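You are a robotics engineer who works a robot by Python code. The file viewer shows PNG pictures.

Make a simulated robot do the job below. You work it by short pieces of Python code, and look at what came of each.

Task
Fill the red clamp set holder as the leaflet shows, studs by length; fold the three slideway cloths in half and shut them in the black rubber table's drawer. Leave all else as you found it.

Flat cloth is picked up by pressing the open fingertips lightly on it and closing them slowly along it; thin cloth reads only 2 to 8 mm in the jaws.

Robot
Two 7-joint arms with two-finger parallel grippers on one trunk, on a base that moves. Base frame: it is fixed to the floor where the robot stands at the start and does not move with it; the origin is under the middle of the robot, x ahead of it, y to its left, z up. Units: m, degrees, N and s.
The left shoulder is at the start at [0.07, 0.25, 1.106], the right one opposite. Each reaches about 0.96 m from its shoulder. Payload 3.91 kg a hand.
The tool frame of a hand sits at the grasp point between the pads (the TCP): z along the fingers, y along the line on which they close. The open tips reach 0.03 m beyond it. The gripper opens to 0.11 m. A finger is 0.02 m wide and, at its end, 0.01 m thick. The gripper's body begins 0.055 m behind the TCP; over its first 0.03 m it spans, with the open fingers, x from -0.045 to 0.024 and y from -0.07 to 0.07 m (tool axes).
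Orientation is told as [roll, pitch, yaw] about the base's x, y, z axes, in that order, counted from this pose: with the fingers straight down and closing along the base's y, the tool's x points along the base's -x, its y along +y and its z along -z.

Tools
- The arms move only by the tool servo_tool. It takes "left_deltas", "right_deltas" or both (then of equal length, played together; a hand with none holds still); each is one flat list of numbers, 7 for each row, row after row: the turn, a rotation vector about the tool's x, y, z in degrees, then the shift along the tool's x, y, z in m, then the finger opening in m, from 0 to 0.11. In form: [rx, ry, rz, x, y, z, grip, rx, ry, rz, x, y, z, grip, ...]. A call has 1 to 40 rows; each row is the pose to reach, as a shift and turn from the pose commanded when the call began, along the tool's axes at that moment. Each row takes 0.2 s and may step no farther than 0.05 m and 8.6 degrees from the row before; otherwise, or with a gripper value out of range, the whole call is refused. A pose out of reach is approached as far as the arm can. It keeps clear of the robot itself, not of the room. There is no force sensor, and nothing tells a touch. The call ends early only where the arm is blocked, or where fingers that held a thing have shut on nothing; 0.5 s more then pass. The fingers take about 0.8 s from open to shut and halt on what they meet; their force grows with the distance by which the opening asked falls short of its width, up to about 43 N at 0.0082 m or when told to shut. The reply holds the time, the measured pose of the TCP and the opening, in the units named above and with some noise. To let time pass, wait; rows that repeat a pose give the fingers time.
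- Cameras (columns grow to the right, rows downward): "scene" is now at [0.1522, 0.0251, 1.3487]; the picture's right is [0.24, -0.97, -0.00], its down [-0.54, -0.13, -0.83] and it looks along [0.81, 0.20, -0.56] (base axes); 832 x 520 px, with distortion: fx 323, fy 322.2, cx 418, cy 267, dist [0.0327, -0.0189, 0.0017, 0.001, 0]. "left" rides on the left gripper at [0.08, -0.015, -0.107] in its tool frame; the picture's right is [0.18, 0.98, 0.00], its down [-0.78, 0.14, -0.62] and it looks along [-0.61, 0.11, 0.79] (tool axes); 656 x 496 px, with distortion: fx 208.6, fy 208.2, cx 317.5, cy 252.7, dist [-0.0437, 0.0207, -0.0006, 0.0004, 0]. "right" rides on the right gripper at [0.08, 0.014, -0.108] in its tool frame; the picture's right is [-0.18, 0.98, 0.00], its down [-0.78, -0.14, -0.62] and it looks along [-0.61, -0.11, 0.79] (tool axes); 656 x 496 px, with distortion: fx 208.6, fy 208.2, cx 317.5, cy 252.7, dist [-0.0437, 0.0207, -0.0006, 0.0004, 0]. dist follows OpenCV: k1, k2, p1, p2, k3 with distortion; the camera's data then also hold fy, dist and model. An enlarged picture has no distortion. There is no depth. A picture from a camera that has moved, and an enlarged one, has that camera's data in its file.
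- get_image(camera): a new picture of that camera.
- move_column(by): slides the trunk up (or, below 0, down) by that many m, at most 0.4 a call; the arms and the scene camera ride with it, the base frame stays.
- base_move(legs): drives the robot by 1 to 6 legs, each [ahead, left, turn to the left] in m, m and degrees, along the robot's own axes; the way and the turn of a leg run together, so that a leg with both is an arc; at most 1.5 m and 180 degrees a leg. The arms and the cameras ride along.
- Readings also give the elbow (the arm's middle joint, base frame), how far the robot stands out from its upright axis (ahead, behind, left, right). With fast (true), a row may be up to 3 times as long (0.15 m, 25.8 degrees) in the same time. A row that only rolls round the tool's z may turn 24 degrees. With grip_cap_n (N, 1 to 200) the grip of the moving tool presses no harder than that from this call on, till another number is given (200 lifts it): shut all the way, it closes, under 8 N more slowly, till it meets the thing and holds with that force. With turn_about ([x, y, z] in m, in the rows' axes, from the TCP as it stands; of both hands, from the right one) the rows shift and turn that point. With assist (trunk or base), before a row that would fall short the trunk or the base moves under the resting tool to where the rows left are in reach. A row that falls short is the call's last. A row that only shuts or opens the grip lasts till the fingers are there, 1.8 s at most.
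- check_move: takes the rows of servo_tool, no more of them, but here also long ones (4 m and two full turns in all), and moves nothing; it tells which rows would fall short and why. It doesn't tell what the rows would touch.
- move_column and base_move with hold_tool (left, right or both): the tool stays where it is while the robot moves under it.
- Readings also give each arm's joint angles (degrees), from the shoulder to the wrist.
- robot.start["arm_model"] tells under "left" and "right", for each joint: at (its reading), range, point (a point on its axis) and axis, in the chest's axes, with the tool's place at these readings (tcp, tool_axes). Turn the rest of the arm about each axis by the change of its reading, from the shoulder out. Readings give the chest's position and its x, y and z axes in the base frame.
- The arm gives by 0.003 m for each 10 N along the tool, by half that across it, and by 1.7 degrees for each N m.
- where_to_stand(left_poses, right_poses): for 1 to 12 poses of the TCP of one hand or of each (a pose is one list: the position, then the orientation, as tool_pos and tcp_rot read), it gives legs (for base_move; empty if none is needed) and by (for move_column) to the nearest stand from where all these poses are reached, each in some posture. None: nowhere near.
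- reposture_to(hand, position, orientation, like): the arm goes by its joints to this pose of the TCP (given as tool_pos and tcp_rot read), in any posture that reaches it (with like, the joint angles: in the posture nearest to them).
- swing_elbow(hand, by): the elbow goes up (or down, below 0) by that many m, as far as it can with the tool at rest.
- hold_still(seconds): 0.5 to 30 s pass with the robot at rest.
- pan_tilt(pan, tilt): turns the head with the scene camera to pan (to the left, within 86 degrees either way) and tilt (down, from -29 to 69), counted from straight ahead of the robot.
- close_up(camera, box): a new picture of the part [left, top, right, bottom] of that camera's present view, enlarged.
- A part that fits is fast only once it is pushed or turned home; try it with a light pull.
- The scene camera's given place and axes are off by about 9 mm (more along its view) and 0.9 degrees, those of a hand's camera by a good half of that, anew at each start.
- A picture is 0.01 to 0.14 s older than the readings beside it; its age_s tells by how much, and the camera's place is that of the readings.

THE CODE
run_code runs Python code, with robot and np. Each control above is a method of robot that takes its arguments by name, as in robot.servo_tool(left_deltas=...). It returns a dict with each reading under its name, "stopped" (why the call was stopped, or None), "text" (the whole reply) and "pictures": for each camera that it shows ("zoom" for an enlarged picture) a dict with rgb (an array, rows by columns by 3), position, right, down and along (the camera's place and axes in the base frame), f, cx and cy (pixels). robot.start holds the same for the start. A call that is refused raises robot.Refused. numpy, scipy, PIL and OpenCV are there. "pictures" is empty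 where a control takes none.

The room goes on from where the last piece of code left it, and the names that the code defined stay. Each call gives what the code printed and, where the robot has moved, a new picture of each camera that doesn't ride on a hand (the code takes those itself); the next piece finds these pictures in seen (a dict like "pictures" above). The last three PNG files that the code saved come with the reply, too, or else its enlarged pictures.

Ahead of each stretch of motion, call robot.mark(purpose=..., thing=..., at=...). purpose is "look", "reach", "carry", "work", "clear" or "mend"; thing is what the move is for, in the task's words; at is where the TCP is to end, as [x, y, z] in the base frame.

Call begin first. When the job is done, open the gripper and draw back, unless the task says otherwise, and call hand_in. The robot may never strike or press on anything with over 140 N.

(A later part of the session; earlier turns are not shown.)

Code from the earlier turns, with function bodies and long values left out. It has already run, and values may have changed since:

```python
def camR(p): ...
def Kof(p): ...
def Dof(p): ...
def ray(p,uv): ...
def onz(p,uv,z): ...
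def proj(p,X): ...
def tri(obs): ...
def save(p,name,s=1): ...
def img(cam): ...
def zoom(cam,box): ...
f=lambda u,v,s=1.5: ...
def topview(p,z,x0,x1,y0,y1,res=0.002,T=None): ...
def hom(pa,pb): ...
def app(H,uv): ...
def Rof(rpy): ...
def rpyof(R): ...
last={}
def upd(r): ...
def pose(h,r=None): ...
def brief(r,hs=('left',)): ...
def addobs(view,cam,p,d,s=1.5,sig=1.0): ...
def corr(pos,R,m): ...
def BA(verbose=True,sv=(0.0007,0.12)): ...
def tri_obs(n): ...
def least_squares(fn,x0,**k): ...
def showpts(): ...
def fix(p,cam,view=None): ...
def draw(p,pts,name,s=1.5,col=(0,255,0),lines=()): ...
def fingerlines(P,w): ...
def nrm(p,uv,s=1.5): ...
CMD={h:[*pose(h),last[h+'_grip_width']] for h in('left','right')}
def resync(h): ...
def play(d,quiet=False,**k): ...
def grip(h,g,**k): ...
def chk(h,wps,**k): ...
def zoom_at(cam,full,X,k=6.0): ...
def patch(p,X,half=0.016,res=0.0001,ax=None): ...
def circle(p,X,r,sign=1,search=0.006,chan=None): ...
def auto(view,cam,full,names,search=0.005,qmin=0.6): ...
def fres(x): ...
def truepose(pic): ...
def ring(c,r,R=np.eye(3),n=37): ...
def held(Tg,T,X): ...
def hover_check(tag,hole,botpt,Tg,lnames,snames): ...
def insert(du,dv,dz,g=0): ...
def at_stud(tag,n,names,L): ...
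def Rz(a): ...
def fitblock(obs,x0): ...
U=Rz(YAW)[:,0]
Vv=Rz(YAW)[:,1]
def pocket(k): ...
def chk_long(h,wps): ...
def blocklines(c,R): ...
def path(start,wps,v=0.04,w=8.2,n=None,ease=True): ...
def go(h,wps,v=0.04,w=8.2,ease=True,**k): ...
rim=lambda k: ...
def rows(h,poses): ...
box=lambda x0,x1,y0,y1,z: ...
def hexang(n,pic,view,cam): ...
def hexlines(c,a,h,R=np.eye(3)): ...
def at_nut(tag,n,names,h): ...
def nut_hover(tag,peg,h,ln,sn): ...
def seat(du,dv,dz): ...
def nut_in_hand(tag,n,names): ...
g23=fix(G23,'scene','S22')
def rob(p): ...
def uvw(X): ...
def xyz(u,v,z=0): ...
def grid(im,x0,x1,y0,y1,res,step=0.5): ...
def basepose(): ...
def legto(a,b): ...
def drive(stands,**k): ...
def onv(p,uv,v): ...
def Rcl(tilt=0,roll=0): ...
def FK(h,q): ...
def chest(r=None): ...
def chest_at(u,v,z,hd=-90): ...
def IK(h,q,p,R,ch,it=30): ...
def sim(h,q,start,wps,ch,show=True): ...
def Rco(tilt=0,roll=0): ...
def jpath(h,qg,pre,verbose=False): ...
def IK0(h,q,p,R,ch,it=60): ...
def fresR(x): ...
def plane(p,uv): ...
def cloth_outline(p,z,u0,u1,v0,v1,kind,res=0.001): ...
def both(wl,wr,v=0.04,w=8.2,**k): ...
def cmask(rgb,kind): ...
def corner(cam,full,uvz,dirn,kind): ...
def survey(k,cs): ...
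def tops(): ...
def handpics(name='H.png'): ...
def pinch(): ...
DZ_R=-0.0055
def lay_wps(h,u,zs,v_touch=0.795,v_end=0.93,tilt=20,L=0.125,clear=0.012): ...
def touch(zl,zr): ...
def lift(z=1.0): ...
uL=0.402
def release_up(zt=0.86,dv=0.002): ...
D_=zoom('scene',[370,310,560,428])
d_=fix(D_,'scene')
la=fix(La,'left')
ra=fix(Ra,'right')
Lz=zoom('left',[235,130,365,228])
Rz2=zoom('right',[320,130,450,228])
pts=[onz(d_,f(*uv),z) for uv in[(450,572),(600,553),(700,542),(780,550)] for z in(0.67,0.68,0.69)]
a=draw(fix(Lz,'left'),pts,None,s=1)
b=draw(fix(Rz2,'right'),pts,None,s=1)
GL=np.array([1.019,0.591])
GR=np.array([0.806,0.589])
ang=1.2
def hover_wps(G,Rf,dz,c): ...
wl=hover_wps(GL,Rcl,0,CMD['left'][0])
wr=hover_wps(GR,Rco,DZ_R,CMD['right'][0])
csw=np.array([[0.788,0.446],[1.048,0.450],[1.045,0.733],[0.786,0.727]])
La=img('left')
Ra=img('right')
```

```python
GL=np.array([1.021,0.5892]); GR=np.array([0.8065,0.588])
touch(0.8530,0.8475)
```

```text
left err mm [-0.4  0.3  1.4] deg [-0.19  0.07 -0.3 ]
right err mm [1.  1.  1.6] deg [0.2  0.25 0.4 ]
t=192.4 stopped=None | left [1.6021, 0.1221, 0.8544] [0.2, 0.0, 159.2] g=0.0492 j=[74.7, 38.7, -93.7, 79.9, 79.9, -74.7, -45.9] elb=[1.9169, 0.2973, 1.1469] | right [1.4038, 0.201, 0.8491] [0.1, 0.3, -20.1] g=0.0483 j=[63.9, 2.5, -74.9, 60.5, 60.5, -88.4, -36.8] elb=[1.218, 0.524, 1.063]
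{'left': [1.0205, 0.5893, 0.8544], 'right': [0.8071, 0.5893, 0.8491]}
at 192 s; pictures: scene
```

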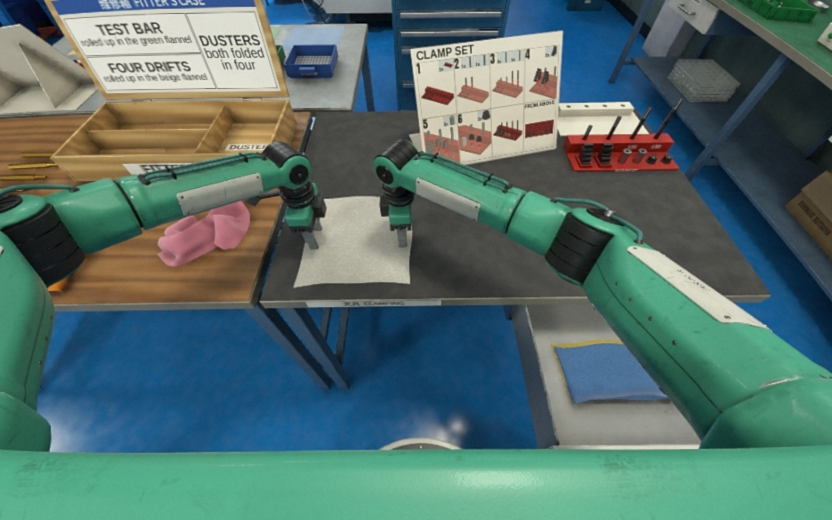

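```python
robot.mark(purpose='work',thing='white slideway cloth',at=[float(x) for x in xyz(*GL,1.0)])
r=pinch(); tops(); handpics()
assert min(last['left_grip_width'],last['right_grip_width'])>0.001
r=lift(1.005)
assert min(last['left_grip_width'],last['right_grip_width'])>0.001
save(zoom('scene',[240,140,460,280]),'G.png',1.0)
robot.mark(purpose='carry',thing='white slideway cloth',at=[float(x) for x in xyz(0.402,0.96,0.72)])
c0={h:(CMD[h][0]-pose(h)[0]) for h in CMD}; x0=last['robot x, y, heading'][2]; Rk={h:CMD[h][1]@pose(h)[1].T for h in CMD}
r=drive([(0.40,1.33,-90)])
for h in CMD: print(h,uvw(pose(h)[0]),(pose(h)[0]-CMD[h][0])*1000,last[h+'_grip_width']); CMD[h][0]=pose(h)[0]+c0[h]
```

```text
left err mm [-0.8  0.9  1.9] deg [-0.25  0.2   0.  ]
right err mm [1.5 0.9 1.7] deg [-0.04 -0.09 -0.  ]
t=196.4 stopped=None | left [1.6017, 0.1227, 0.8549] [0.3, -0.1, 159.5] g=0.0000 j=[74.6, 38.7, -93.6, 80.1, 79.8, -74.6, -45.5] elb=[1.9169, 0.2973, 1.1469] | right [1.4043, 0.2009, 0.8492] [0.0, -0.1, -20.5] g=0.0024 j=[63.7, 2.7, -74.6, 60.8, 60.5, -88.2, -36.4] elb=[1.217, 0.5252, 1.0621]
{'left': [1.0199, 0.5897, 0.8549], 'right': [0.8076, 0.5894, 0.8492]}
Traceback (most recent call last):
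  File "code96", line 4, in <module>
    assert min(last['left_grip_width'],last['right_grip_width'])>0.001
           ^^^^^^^^^^^^^^^^^^^^^^^^^^^^^^^^^^^^^^^^^^^^^^^^^^^^^^^^^^^
AssertionError
at 196 s; pictures: scene, H.png
```

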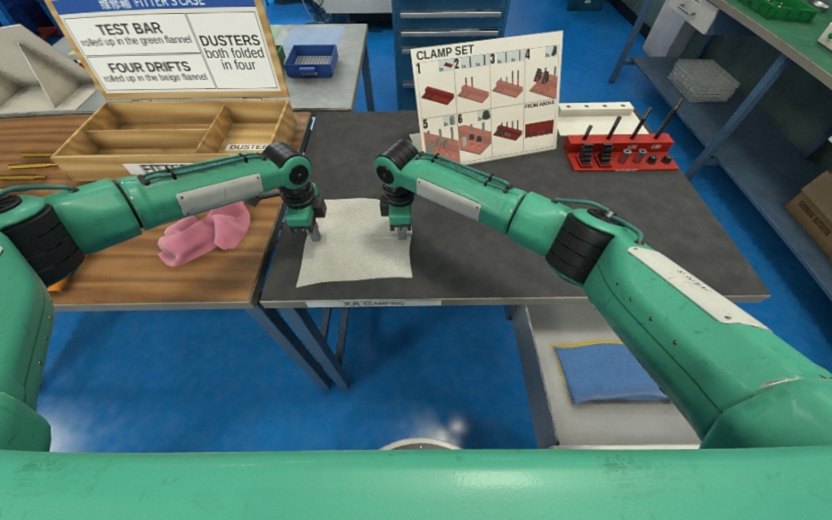

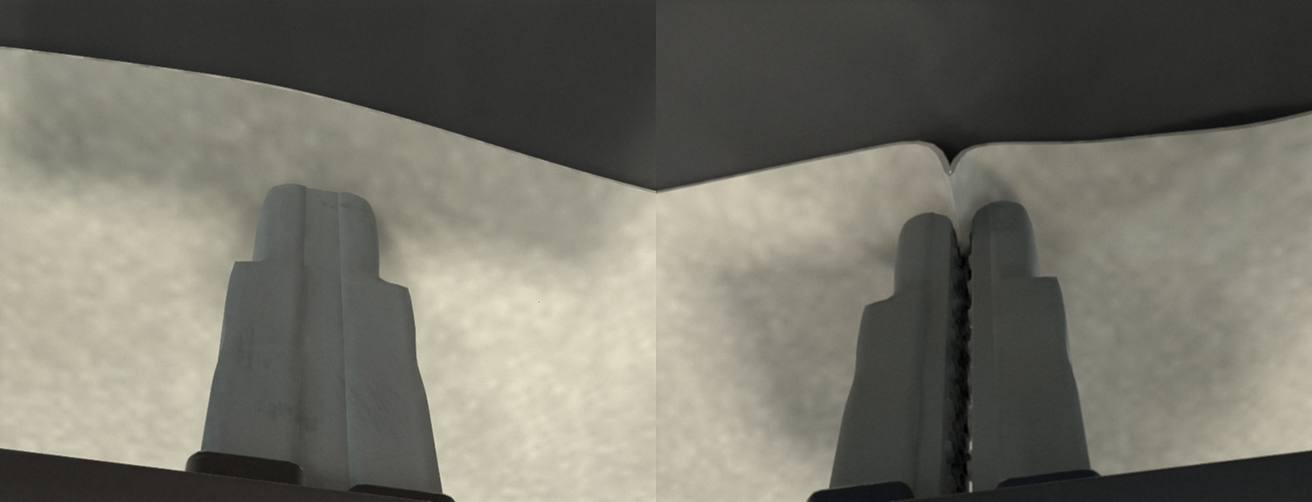

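```python
cs=csw.copy(); cs[0,1]+=0.018; cs[3,1]-=0.018
ED=survey('w',cs)
save(zoom('scene',[270,180,440,300]),'G.png',1.5); La=img('left'); save(La,'L.png',1.3)
```

```text
left [1.0439 0.4489] 
left [1.0421 0.7301] scene [1.0397 0.7337] tri [1.041  0.7323 0.8206] [0.0002, 0.0002]
  mid [1.043  0.5895] length 0.28120576096516936 tcp [1.0199 0.5897 0.8549]
right [0.7824 0.4692] 
right [0.7807 0.7073] scene [0.7801 0.71  ] tri [0.7807 0.7087 0.8213] [0.0006, 0.0006]
  mid [0.7816 0.5883] length 0.2381060688012802 tcp [0.8076 0.5894 0.8492]
at 196 s; pictures: G.png, L.png
```

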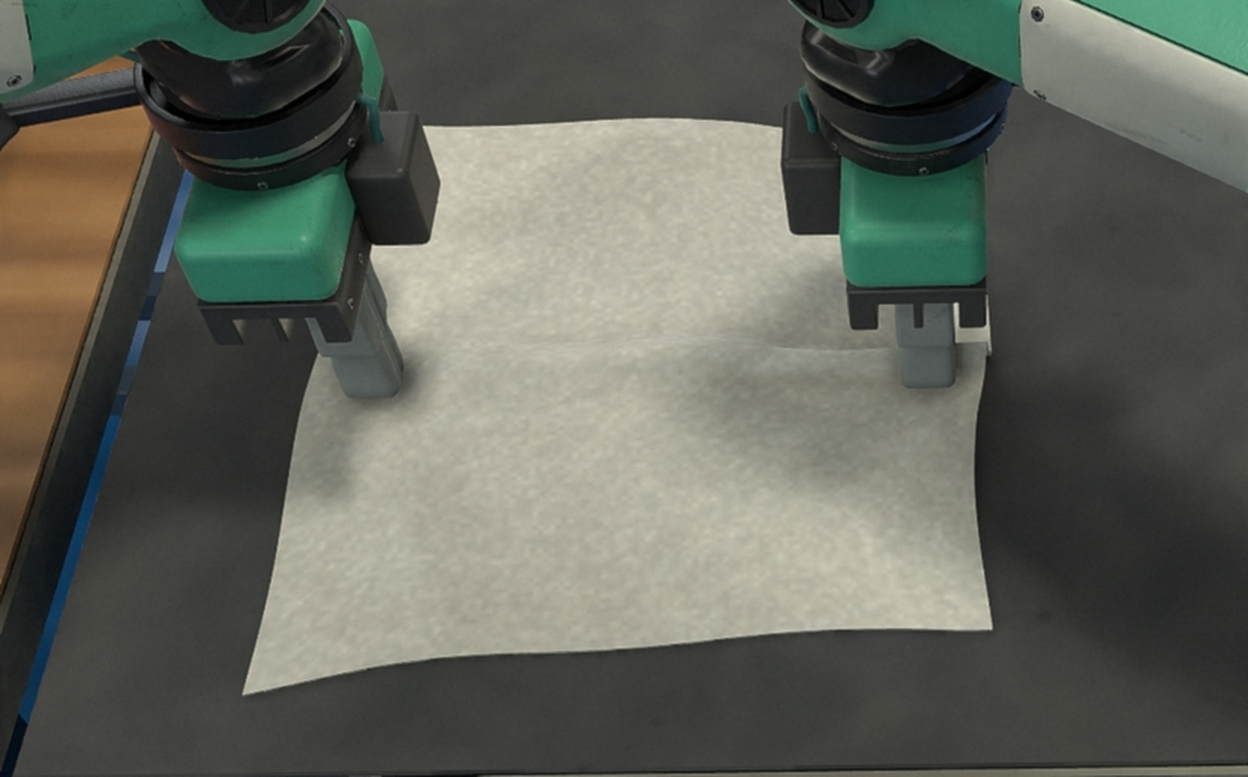

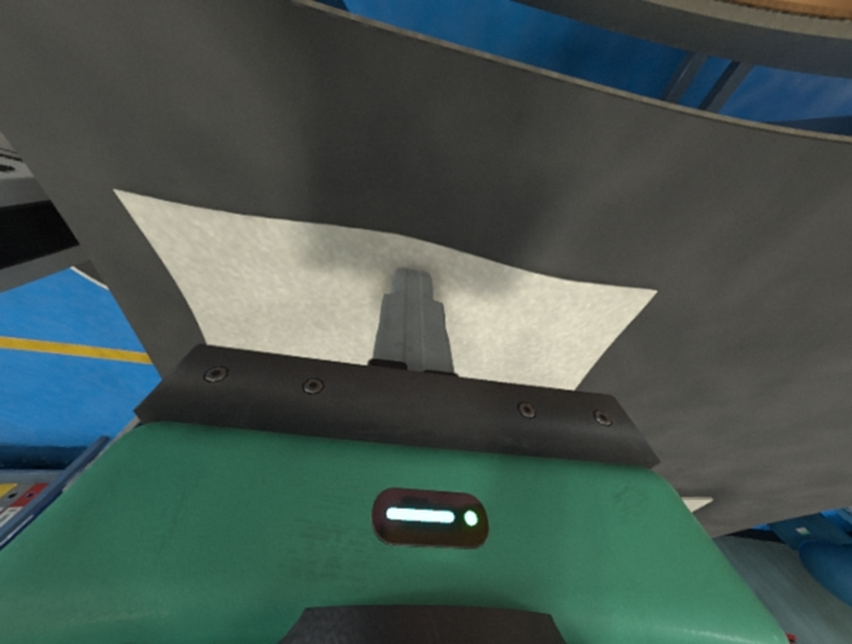

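```python
GL=np.array([1.019,0.5892])
robot.mark(purpose='mend',thing='white slideway cloth',at=[float(x) for x in xyz(*GL,0.8525)])
R=CMD['left'][1]
r=play({'left':[(xyz(*GL,0.860),R,0.0),(xyz(*GL,0.866),R,0.02),(xyz(*GL,0.867),R,0.056),(xyz(*GL,0.866),R,0.056),(xyz(*GL,0.862),R,0.056),(xyz(*GL,0.857),R,0.056),(xyz(*GL,0.8525),R,0.056)]})
handpics('H0.png')
r=play({'left':[(CMD['left'][0],R,g_) for g_ in[0.052,0.048,0.044,0.040,0.036,0.032,0.028,0.024,0.019,0.014,0.0,0.0]]}); handpics()
cs[1,1]+=0.018; cs[2,1]-=0.018
ED=survey('w',cs); save(zoom('scene',[270,180,440,300]),'G.png',1.2)
```

```text
left err mm [-0.4  0.5  2. ] deg [-0.15  0.16  0.  ]
t=198.1 stopped=None | left [1.6003, 0.1231, 0.8545] [0.2, -0.1, 159.5] g=0.0561 j=[74.3, 38.6, -93.2, 80.0, 79.6, -74.9, -45.5] elb=[1.916, 0.2971, 1.145]
left err mm [-0.9  0.3  2. ] deg [0.01 0.32 0.1 ]
t=203.1 stopped=None | left [1.5998, 0.1229, 0.8545] [0.1, -0.3, 159.6] g=0.0021 j=[74.2, 38.5, -92.9, 79.8, 79.7, -75.0, -45.6] elb=[1.916, 0.2971, 1.145]
left [1.0505 0.4684] 
left [1.0457 0.7202] scene [1.0433 0.7235] tri [1.0446 0.7221 0.8206] [0.0003, 0.0003]
  mid [1.0481 0.5943] length 0.2518457464401572 tcp [1.0181 0.5892 0.8545]
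right [0.7887 0.4671] 
right [0.7837 0.7082] scene [0.7828 0.7106] tri [0.7835 0.7094 0.8216] [0.0007, 0.0007]
  mid [0.7862 0.5877] length 0.24115184013397023 tcp [0.8075 0.5893 0.8492]
at 203 s; pictures: scene, H0.png, H.png, G.png
```

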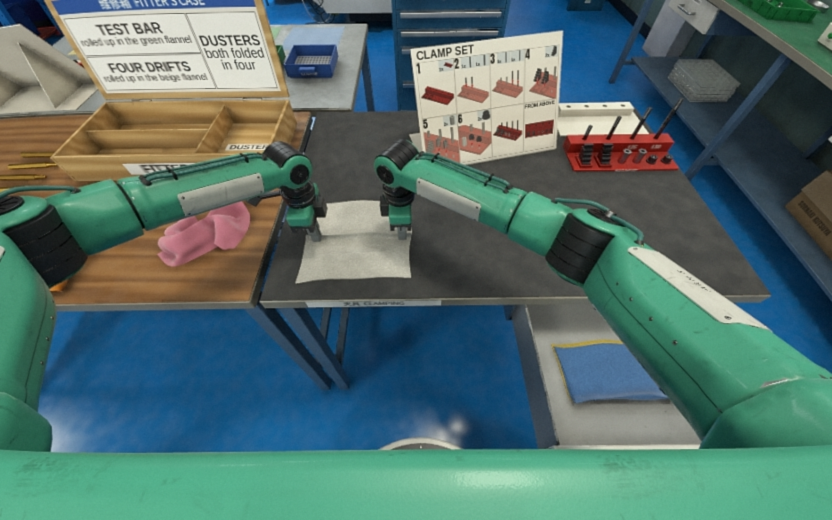

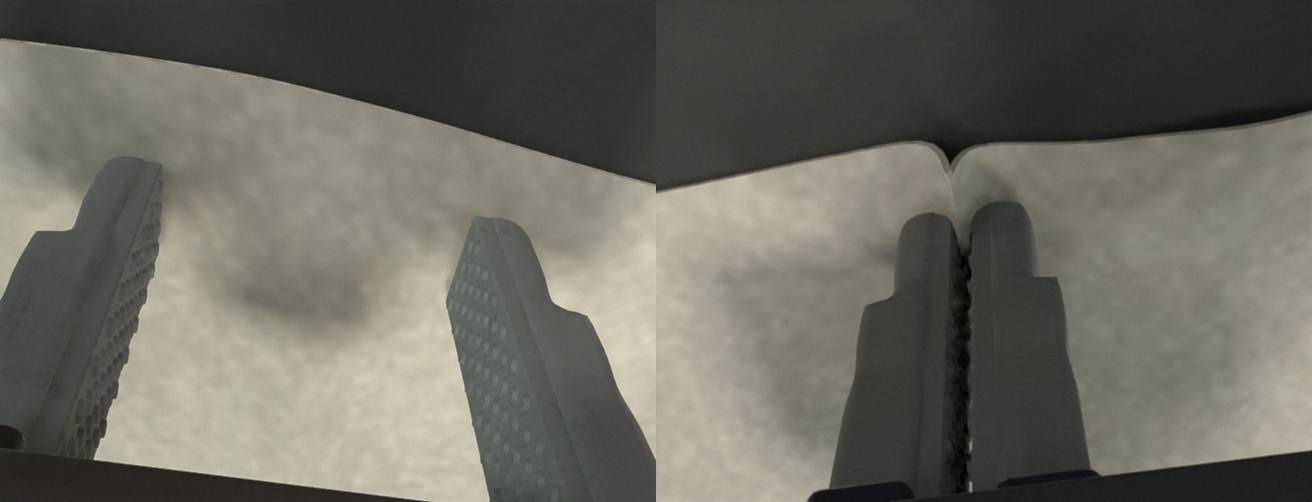

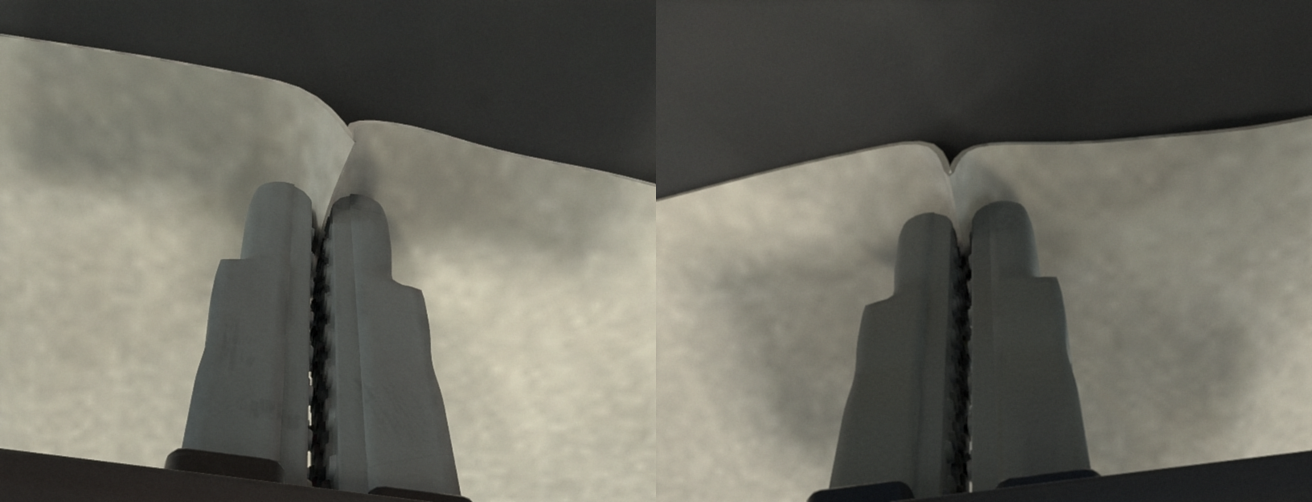

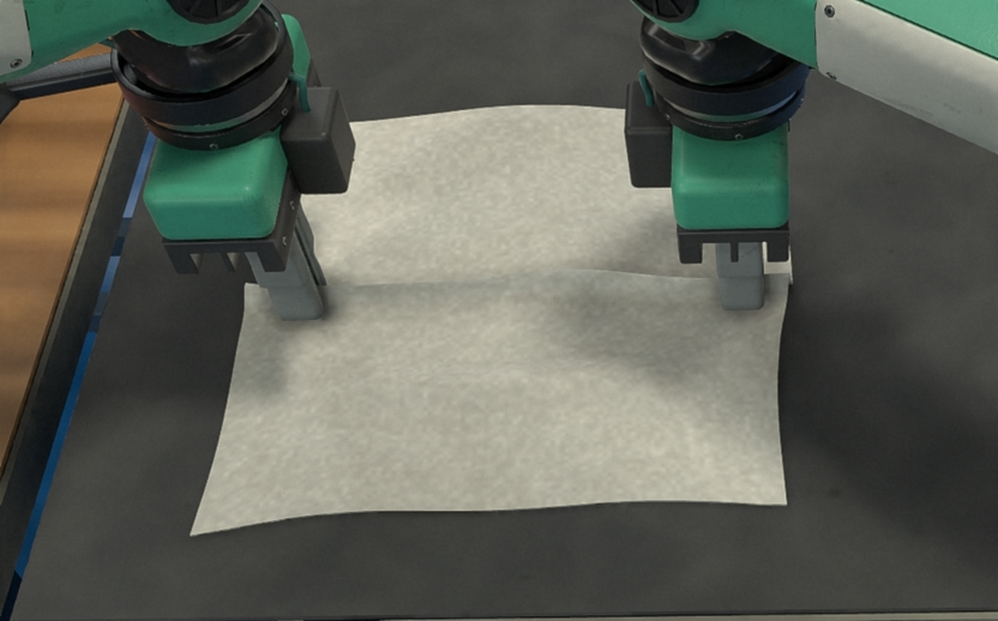

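```python
robot.mark(purpose='work',thing='white slideway cloth',at=[float(x) for x in xyz(*GL,1.005)])
r=lift(1.005)
assert min(last['left_grip_width'],last['right_grip_width'])>0.001
save(zoom('scene',[240,140,460,280]),'G.png',1.0)
robot.mark(purpose='carry',thing='white slideway cloth',at=[float(x) for x in xyz(0.402,0.96,0.72)])
c0={h:(CMD[h][0]-pose(h)[0]) for h in CMD}
r=drive([(0.40,1.33,-90)])
for h in CMD: print(h,uvw(pose(h)[0]),(pose(h)[0]-CMD[h][0])*1000,last[h+'_grip_width'],rpyof(CMD[h][1]),last[h+'_tcp_rot']); CMD[h][0]=pose(h)[0]+c0[h]
D_=zoom('scene',[330,230,620,440]); save(D_,'D.png',1.5)
```

```text
left err mm [-0.1  0.2  0.6] deg [ 0.11  0.28 -0.  ]
right err mm [1.1 0.5 0.7] deg [-0.04 -0.09 -0.1 ]
t=205.3 stopped=None | left [1.6006, 0.1228, 1.0056] [0.0, -0.3, 159.5] g=0.0021 j=[86.0, 41.9, -89.2, 86.8, 87.1, -87.6, -43.7] elb=[1.9338, 0.2931, 1.2129] | right [1.4039, 0.2005, 1.0002] [0.0, -0.1, -20.6] g=0.0024 j=[73.6, 4.3, -69.3, 69.0, 67.2, -101.1, -31.9] elb=[1.1969, 0.506, 1.128]
legs [[-0.079 -0.36   0.2  ]] now [  0.402    1.3334 -90.1   ] None
left [0.6563 0.6722 1.0062] [-5.6942  1.2161  1.2   ] 0.0021 [  0.    0.  159.6] [0.1, -0.1, 159.8]
right [0.4446 0.6702 0.9999] [-5.075   0.5053  0.4   ] 0.0024 [  0.    0.  -20.4] [0.0, -0.3, -20.3]
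at 208 s; pictures: scene, G.png, D.png
```

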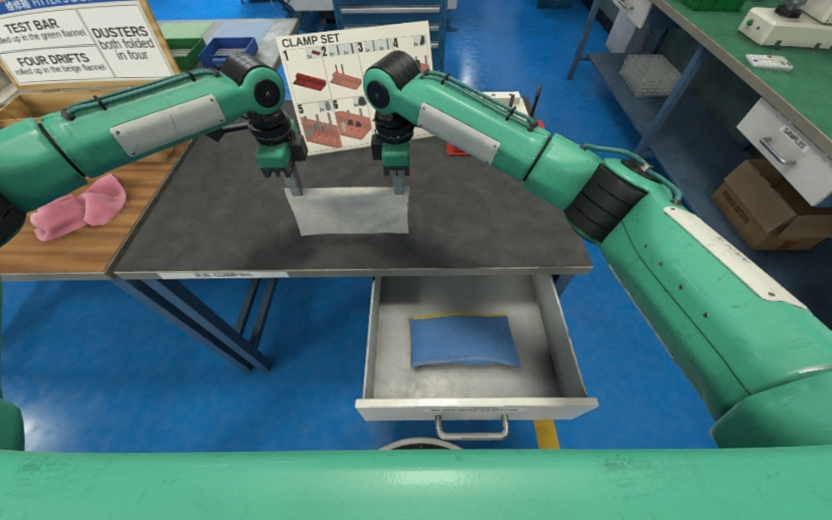

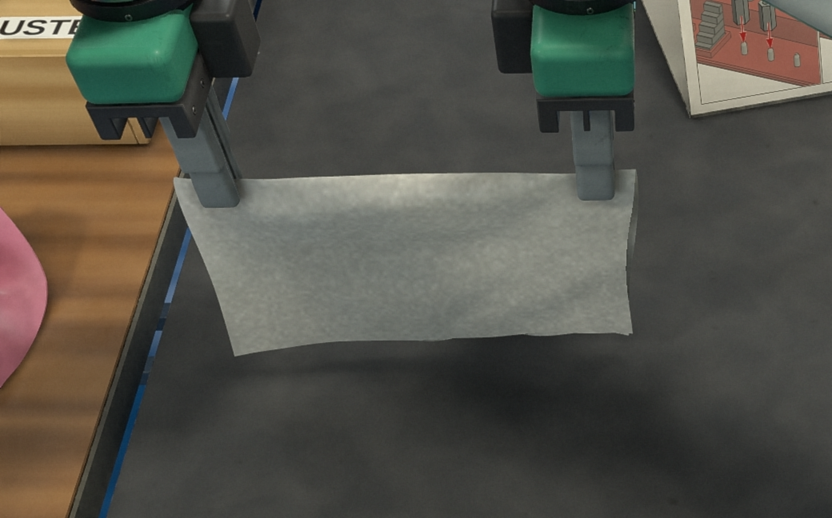

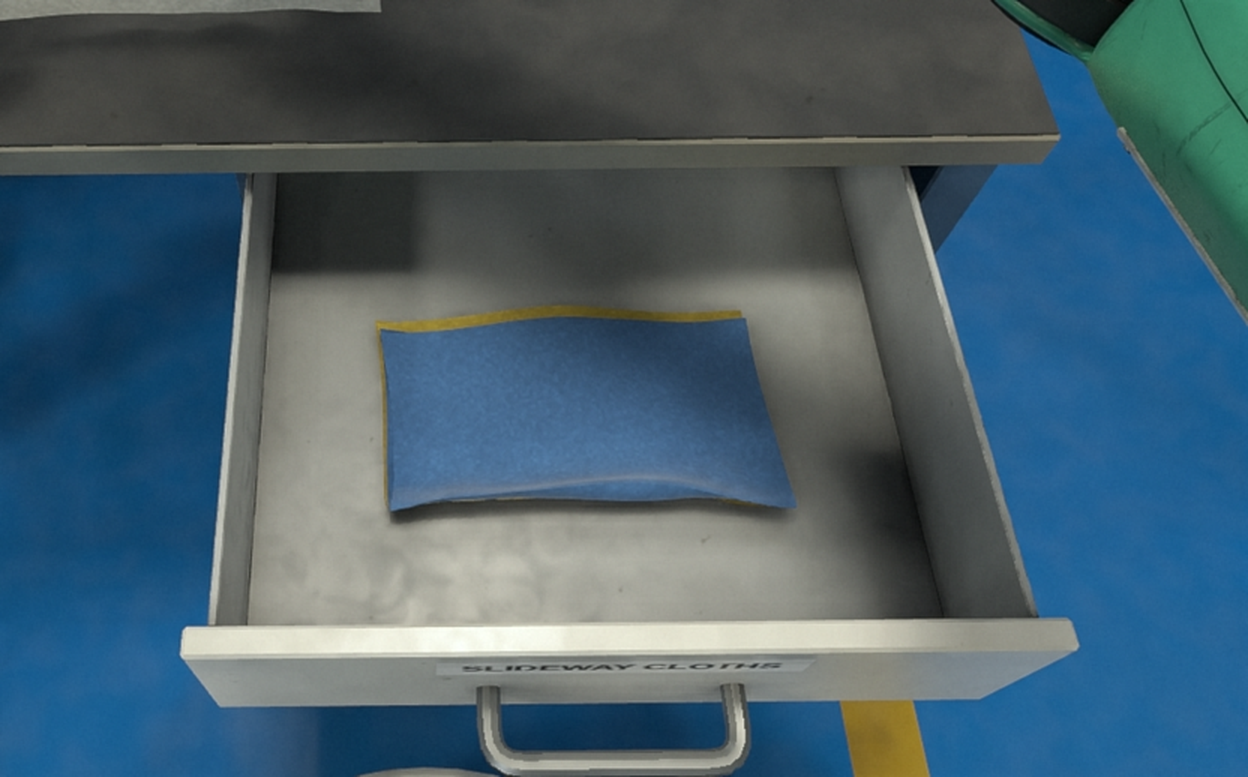

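```python
d_=fix(D_,'scene')
print('panel inner top',[uvw(onz(d_,f(*p),0.781)) for p in[(185,627),(1070,618)]],'outer',[uvw(onz(d_,f(*p),0.781)) for p in[(181,655),(1077,646)]],'table corner',uvw(onz(d_,f(1058,136),0.82)))
T23=(np.array([0.8092,0.1353,0.8815]),Rof([0.2,-0.1,-111.5]))
for uv,z in[((385,490),-0.055),((505,503),-0.055),((372,436),-0.074),((362,375),-0.098),((505,392),-0.098)]:
    print(T23[1].T@(onz(g23,f(*uv),0.8815-z)-T23[0]))
sep=np.linalg.norm(GL-GR); print(sep)
```

```text
panel inner top [array([0.5255, 1.0438, 0.781 ]), array([0.0623, 1.0417, 0.781 ])] outer [array([0.5262, 1.0575, 0.781 ]), array([0.0631, 1.0555, 0.781 ])] table corner [-0.0011  0.7614  0.82  ]
[ 0.0201 -0.058  -0.0552]
[-0.0217 -0.0553 -0.0552]
[ 0.0218 -0.0549 -0.0742]
[ 0.0189 -0.0552 -0.0982]
[-0.0302 -0.0535 -0.0981]
0.21250338820828235
at 208 s; pictures: none, as the robot has not moved
```

```python
uL=0.4015; uR=uL-sep-0.003
kw=dict(v_touch=0.831,v_end=0.955,tilt=13,clear=0.021)
def lay_wps(h,u,zs,v_touch=0.795,v_end=0.93,tilt=20,L=0.125,clear=0.012):
    Rf=Rcl if h=='left' else Rco; dz=0.002 if h=='left' else 0.002+DZ_R
    def tp(v,z,t): R=Rf(t); return (xyz(u,v,z+dz)-0.03*R[:,2],R,0)
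    return [tp(v_touch-0.008,zs+L+0.10,0)+(0.03,),tp(v_touch,zs+L+0.012,3)+(0.025,),tp(v_touch+0.028,zs+L-0.018,6)+(0.018,),tp(v_touch+0.085,zs+L-0.066,11)+(0.018,),tp(v_end,zs+clear,tilt)+(0.018,)]
wl=[(xyz(uL+0.02,0.795,1.0),Rcl(0),0),(xyz(uL,0.818,0.975),None,0,0.025)]+lay_wps('left',uL,0.667,**kw)
wr=[(xyz(uR+0.022,0.795,1.0+DZ_R),Rco(0),0),(xyz(uR+0.001,0.818,0.975+DZ_R),None,0,0.025)]+lay_wps('right',uR,0.667,**kw)
chk('left',wl); chk('right',wr)
r=both(wl,wr,v=0.032); tops()
La=zoom('left',[230,110,500,314]); Ra=zoom('right',[150,110,420,314]); save(np.hstack([La['rgb'],Ra['rgb']]),'H.png')
D_=zoom('scene',[375,290,555,402]); save(D_,'D.png',1.2)
```

```text
every row is in reach
every row is in reach
left err mm [-0.7 -1.9 -0.3] deg [-0.06  0.13  0.2 ]
right err mm [ 3.9 -0.7 -0.3] deg [ 0.04 -0.45  0.2 ]
t=215.5 stopped=None | left [1.164, 0.6952, 0.7189] [13.1, -0.1, 158.5] g=0.0021 j=[58.8, 16.0, -113.2, 107.6, 36.6, -76.4, 18.0] elb=[1.4738, 0.5449, 1.027] | right [0.9683, 0.776, 0.7134] [-12.8, -0.4, -21.5] g=0.0024 j=[30.3, 51.0, -81.7, 119.6, 25.1, -72.0, -13.8] elb=[0.7159, 1.0501, 1.006]
{'left': [0.4016, 0.9598, 0.7189], 'right': [0.1899, 0.9625, 0.7134]}
at 216 s; pictures: scene, H.png, D.png
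```

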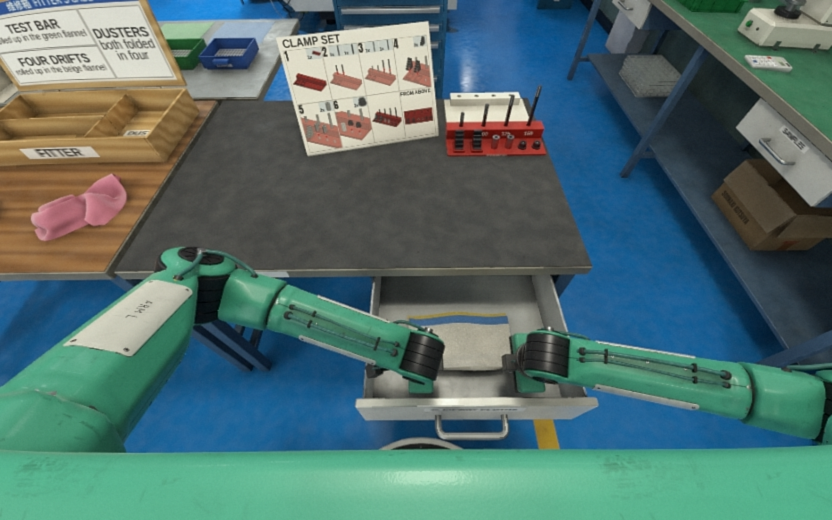

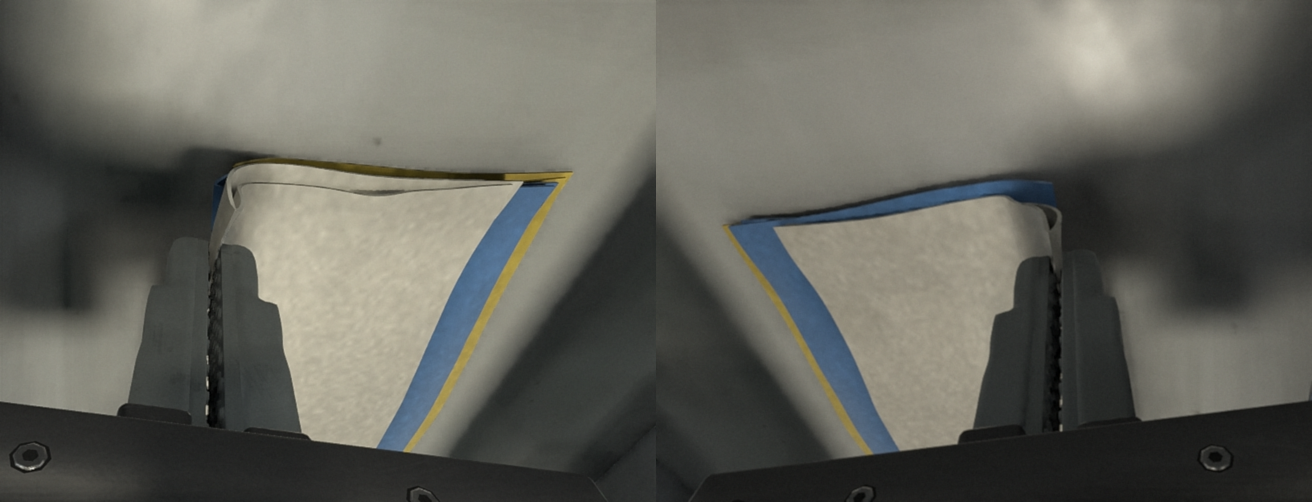

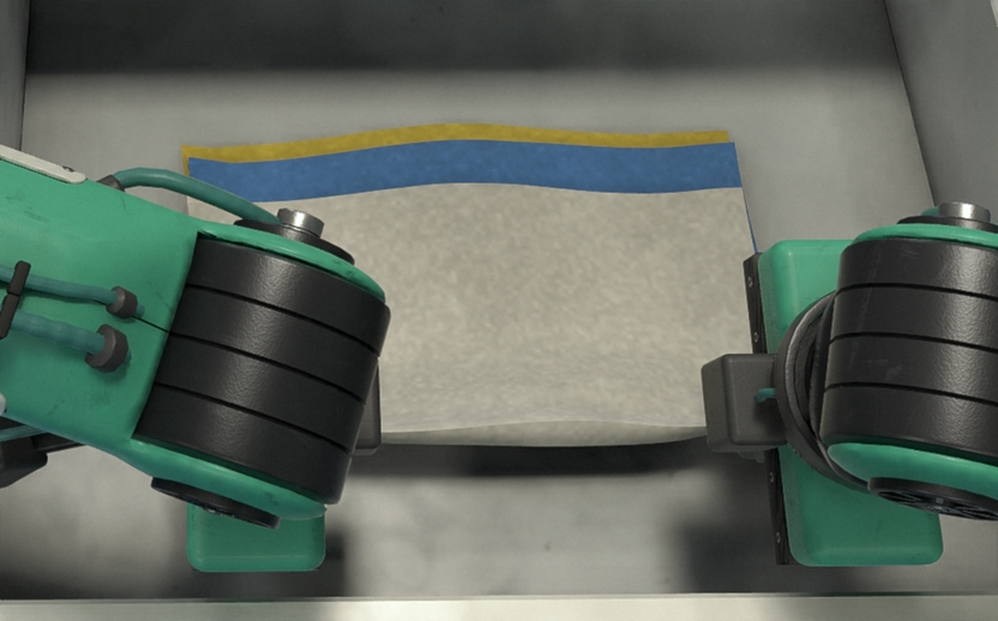

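```python
r=both([(CMD['left'][0]+0.001*U+0.002*Vv,None,0,0.003)],[(CMD['right'][0]-0.0025*U+0.001*Vv,None,0,0.003)]); tops()
robot.mark(purpose='clear',thing='white slideway cloth',at=[float(x) for x in xyz(uL,0.93,0.87)])
cl,cr=CMD['left'][0],CMD['right'][0]
play({h:[(CMD[h][0],CMD[h][1],0.026)] for h in CMD},quiet=True)
r=both([(cl+0.001*Vv+[0,0,0.03],None,0.03,0.014),(np.r_[(cl+0.004*U)[:2],0.81],Rcl(10),0.04,0.035),(xyz(0.52,0.95,0.93),Rcl(0),0.05)],
       [(cr+0.001*Vv+[0,0,0.03],None,0.03,0.014),(np.r_[(cr+0.004*Vv)[:2],0.805],Rco(16),0.04,0.035),(xyz(0.20,1.0,0.85),Rco(30),0.04)])
La=img('left'); Ra=img('right'); save(np.hstack([La['rgb'],Ra['rgb']]),'H.png')
D_=zoom('scene',[385,295,545,395]); save(D_,'D.png',1.5)
```

```text
left err mm [-0.4 -2.1  0.4] deg [0.02 0.32 0.2 ]
right err mm [ 4.6 -0.6 -0.2] deg [ 0.   -0.54  0.2 ]
t=216.2 stopped=None | left [1.1659, 0.6964, 0.7196] [13.1, -0.3, 158.5] g=0.0021 j=[58.8, 16.2, -113.2, 108.0, 36.4, -76.4, 18.2] elb=[1.476, 0.5439, 1.027] | right [0.9671, 0.778, 0.7135] [-12.8, -0.5, -21.5] g=0.0024 j=[30.2, 51.4, -81.7, 119.7, 25.1, -71.6, -13.8] elb=[0.7151, 1.0519, 1.0081]
{'left': [0.4029, 0.9616, 0.7196], 'right': [0.188, 0.9639, 0.7135]}
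left err mm [ 1.  -1.7 -1.1] deg [0.11 0.28 0.2 ]
right err mm [ 3.8 -0.5 -0.8] deg [ 0.04 -0.45 -0.2 ]
t=220.0 stopped=None | left [1.2714, 0.6406, 0.9289] [0.0, -0.3, 158.5] g=0.0489 j=[77.9, 39.2, -98.6, 131.1, 72.0, -83.8, 3.5] elb=[1.615, 0.505, 1.1641] | right [0.9954, 0.8066, 0.8492] [-29.8, -0.4, -21.9] g=0.0405 j=[29.8, 55.2, -82.5, 143.7, 6.0, -88.6, -3.9] elb=[0.7042, 1.07, 1.0239]
at 220 s; pictures: scene, H.png, D.png
```

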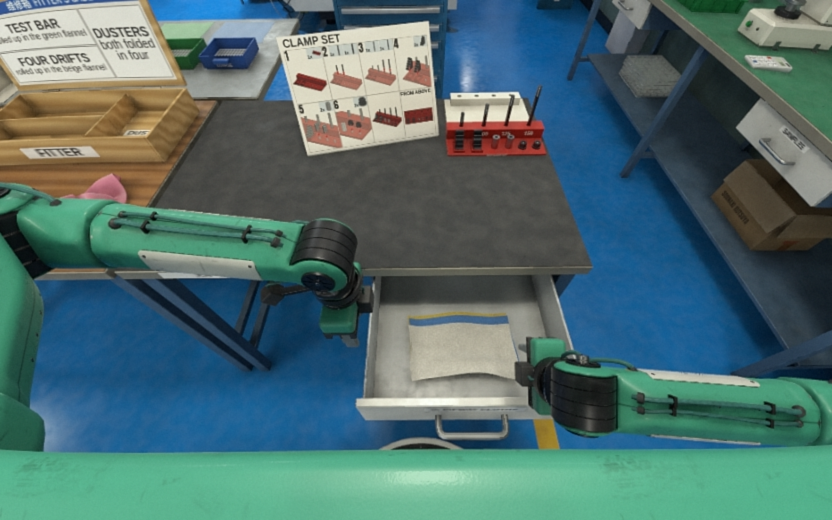

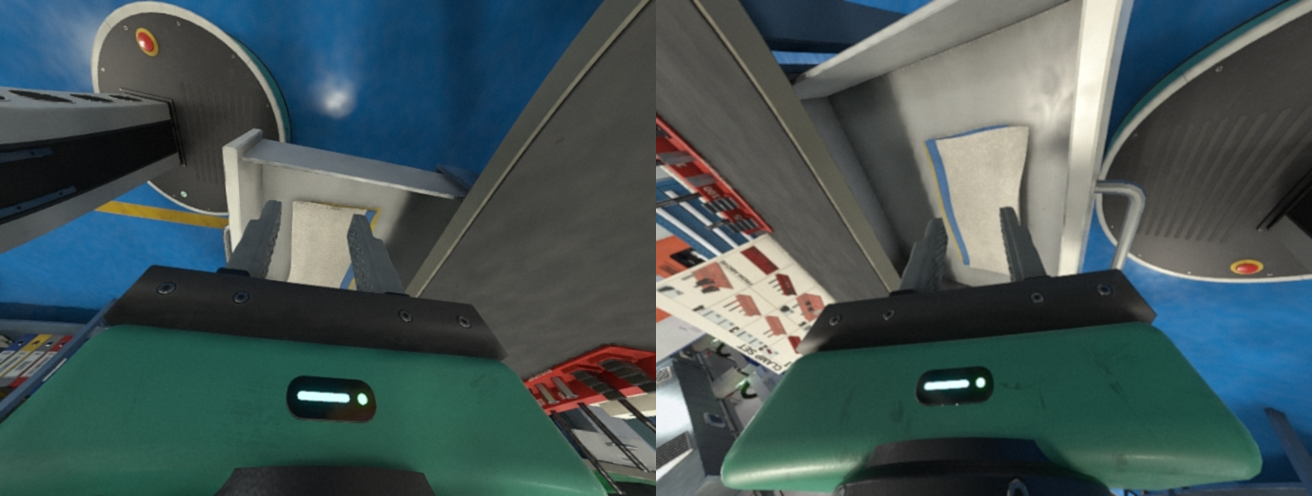

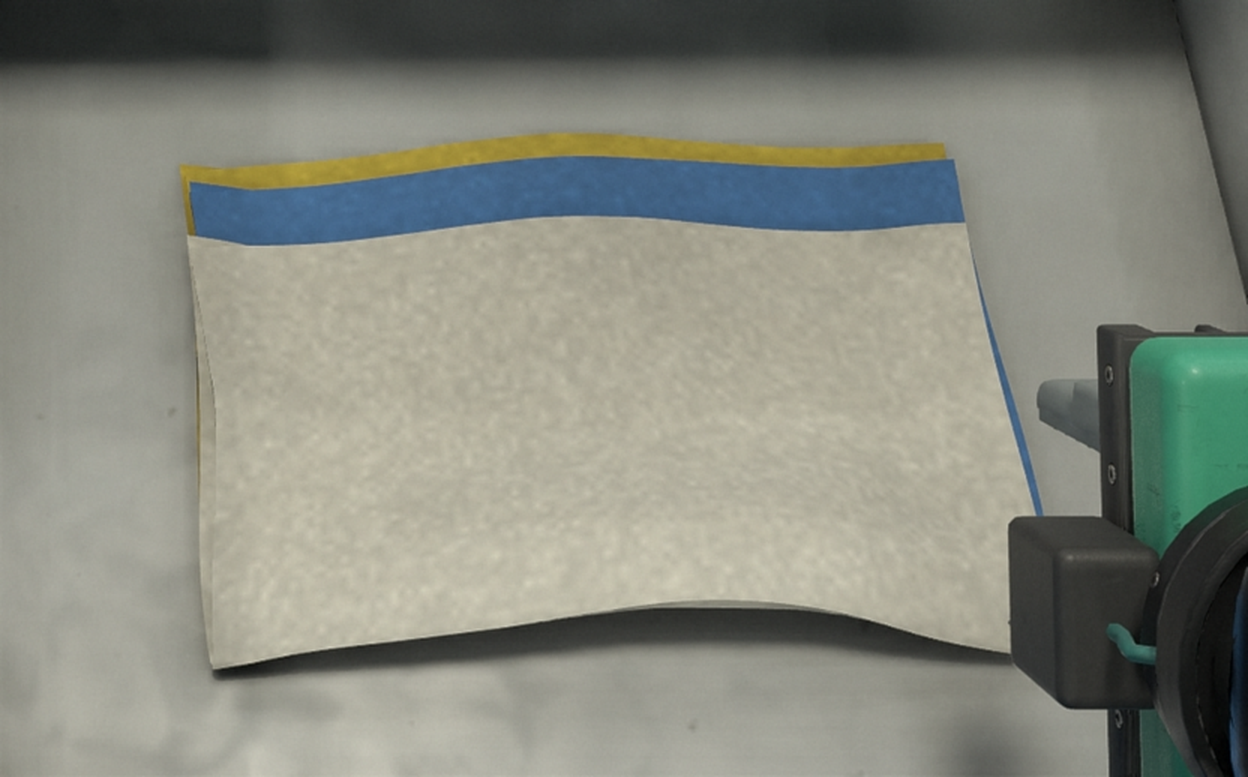

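```python
Lz=zoom('left',[265,185,410,295]); Rz2=zoom('right',[220,105,450,285])
d_=fix(D_,'scene'); lz=fix(Lz,'left'); rz2=fix(Rz2,'right')
pts=[onz(d_,f(*uv),z) for uv in[(214,669),(500,628),(720,602)] for z in(0.66,0.67,0.68,0.69,0.70,0.71)]
draw(lz,pts,'Lz.png',s=1.5); draw(rz2,pts,'Rz.png',s=1.5)
print([uvw(p).round(3).tolist() for p in pts[::6]])
```

```text
[[0.42, 0.978, 0.66], [0.332, 0.966, 0.66], [0.264, 0.958, 0.66]]
at 220 s; pictures: Lz.png, Rz.png
```

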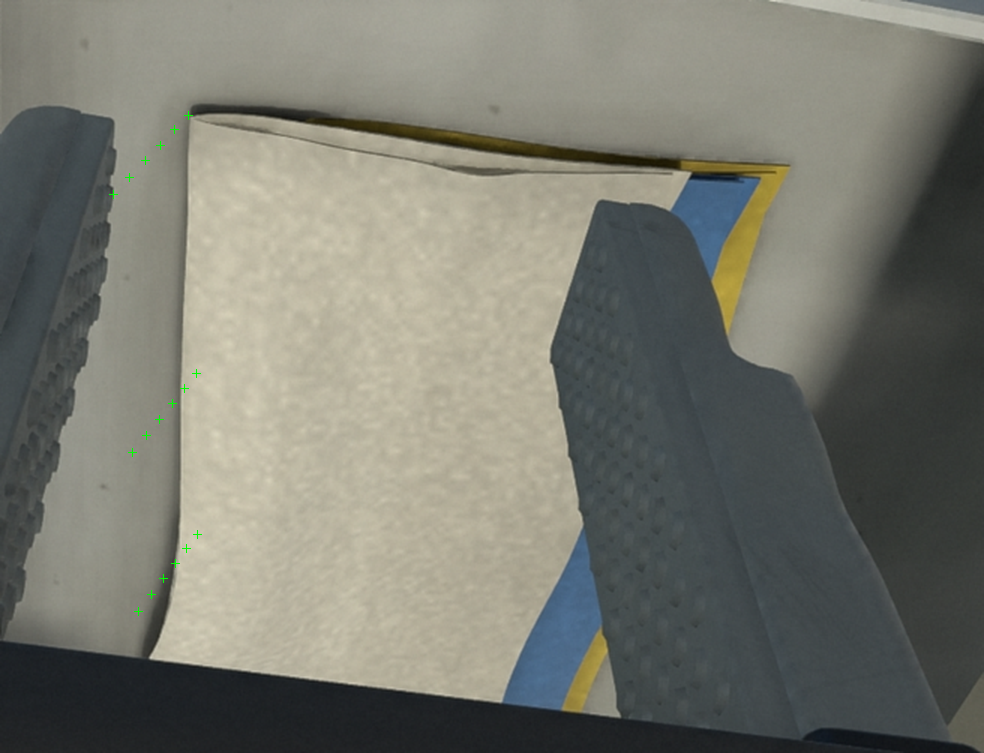

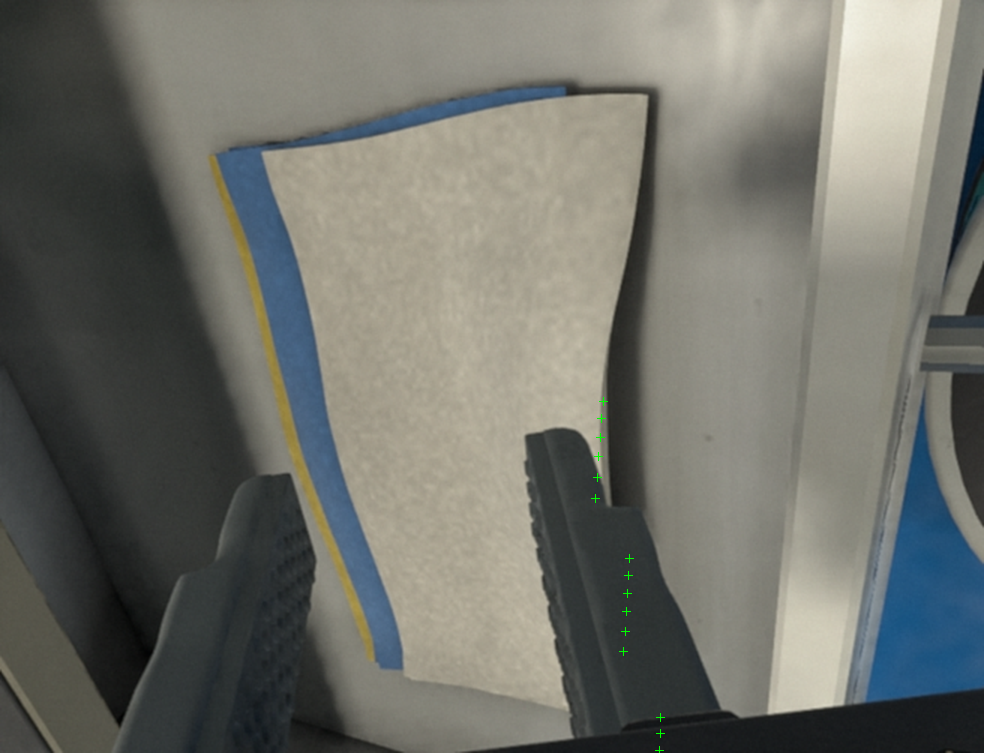

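```python
CMD['right'][0]=pose('right')[0]+[0,0,0.0005]
HB2=np.array([0.296,1.096,0.6927]); R=Rco(70); g=xyz(*HB2)-0.013*R[:,2]
wps=[(xyz(0.245,1.06,0.85),Rco(46),0.04),(xyz(0.285,1.125,0.825),Rco(62),0.04),(xyz(0.296,1.15,0.77),Rco(69),0.04,0.03),(g-0.042*R[:,2],R,0.04,0.025)]
ps=path(CMD['right'],wps,0.035)
for p,Rw,g_ in ps:
    pts=np.array([uvw(p+Rw@np.array(m)) for m in[(0,.031,.03),(0,-.031,.03),(0,.06,-.055),(0,-.06,-.055)]])
    dp=np.min(np.hypot(np.maximum(np.maximum(pts[:,1]-1.059,1.043-pts[:,1]),0),np.maximum(pts[:,2]-0.783,0))); dh=np.min(np.hypot(pts[:,1]-1.096,pts[:,2]-0.693))-0.007
    print('%.3f/%.3f'%(dp,dh),end=' ')
print(); chk('right',wps+[(g,R),(g-0.312*Vv,R)],v=0.045)
```

```text
0.030/0.128 0.024/0.117 0.022/0.106 0.034/0.092 0.055/0.084 0.049/0.062 0.052/0.046 0.051/0.032 0.050/0.029 0.050/0.033 
right hand would fall short: row 1, 2, 3 (row 1: joint 4 at its end (1 is at the shoulder); short by 0.011 m and 2.0 degrees; another posture of the arm reaches the last pose; with assist the robot looks for a place from which the rows are in reach)
at 220 s; pictures: scene
```

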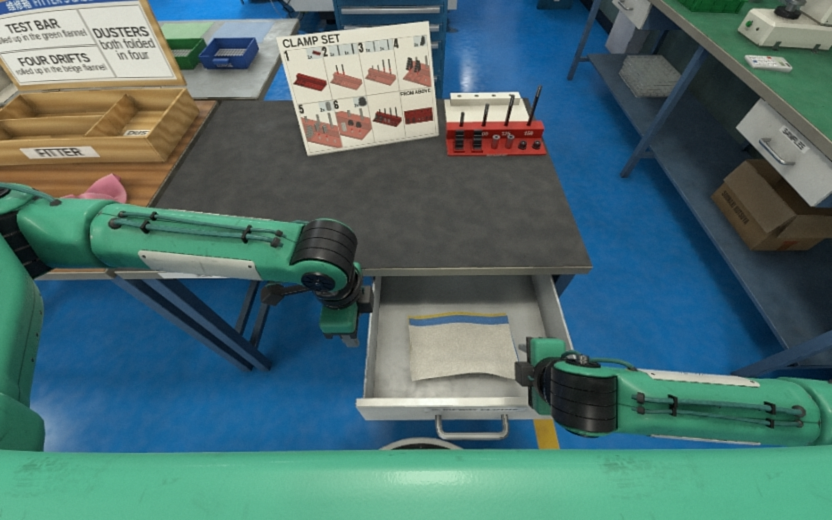

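```python
wps=[(xyz(0.262,1.005,0.848),Rco(42),0.04),(xyz(0.292,1.07,0.845),Rco(56),0.04),(xyz(0.296,1.13,0.82),Rco(65),0.04),(xyz(0.296,1.15,0.77),Rco(69),0.04,0.03),(g-0.042*R[:,2],R,0.04,0.025)]
ps=path(CMD['right'],wps,0.035); mins=[]
for p,Rw,g_ in ps:
    pts=np.array([uvw(p+Rw@np.array(m)) for m in[(0,.031,.03),(0,-.031,.03),(0,.036,0),(0,-.036,0),(0,.06,-.055),(0,-.06,-.055)]])
    mins.append(np.min(np.hypot(np.maximum(np.maximum(pts[:,1]-1.059,1.043-pts[:,1]),0),np.maximum(pts[:,2]-0.783,0))))
print(np.round(mins,3))
t=robot.check_move(right_deltas=rows('right',ps))['text']; print(t)
assert 'every row' in t and min(mins)>0.015
robot.mark(purpose='reach',thing="drawer's handle",at=[float(x) for x in g])
r=play({'right':ps})
Q=zoom('right',[230,120,430,271]); draw(fix(Q,'right'),[],'Q.png',s=1.3,lines=[np.array([xyz(0.24,*HB2[1:]),xyz(0.352,*HB2[1:])])])
S=zoom('scene',[410,380,550,467]); draw(fix(S,'scene'),[],'G.png',s=1,lines=[np.array([xyz(0.24,*HB2[1:]),xyz(0.352,*HB2[1:])])])
```

```text
[0.04  0.041 0.025 0.02  0.026 0.052 0.051 0.052 0.051 0.05  0.05 ]
every row is in reach
right err mm [ 0.9 -0.5 -0.1] deg [ 0.24 -0.2  -0.1 ]
t=222.8 stopped=None | right [1.1363, 0.9083, 0.7114] [-69.7, -0.1, -21.8] g=0.0405 j=[1.2, 33.0, -101.4, 108.3, -72.8, -95.1, 17.5] elb=[0.855, 1.139, 0.8882]
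at 223 s; pictures: scene, Q.png, G.png
```

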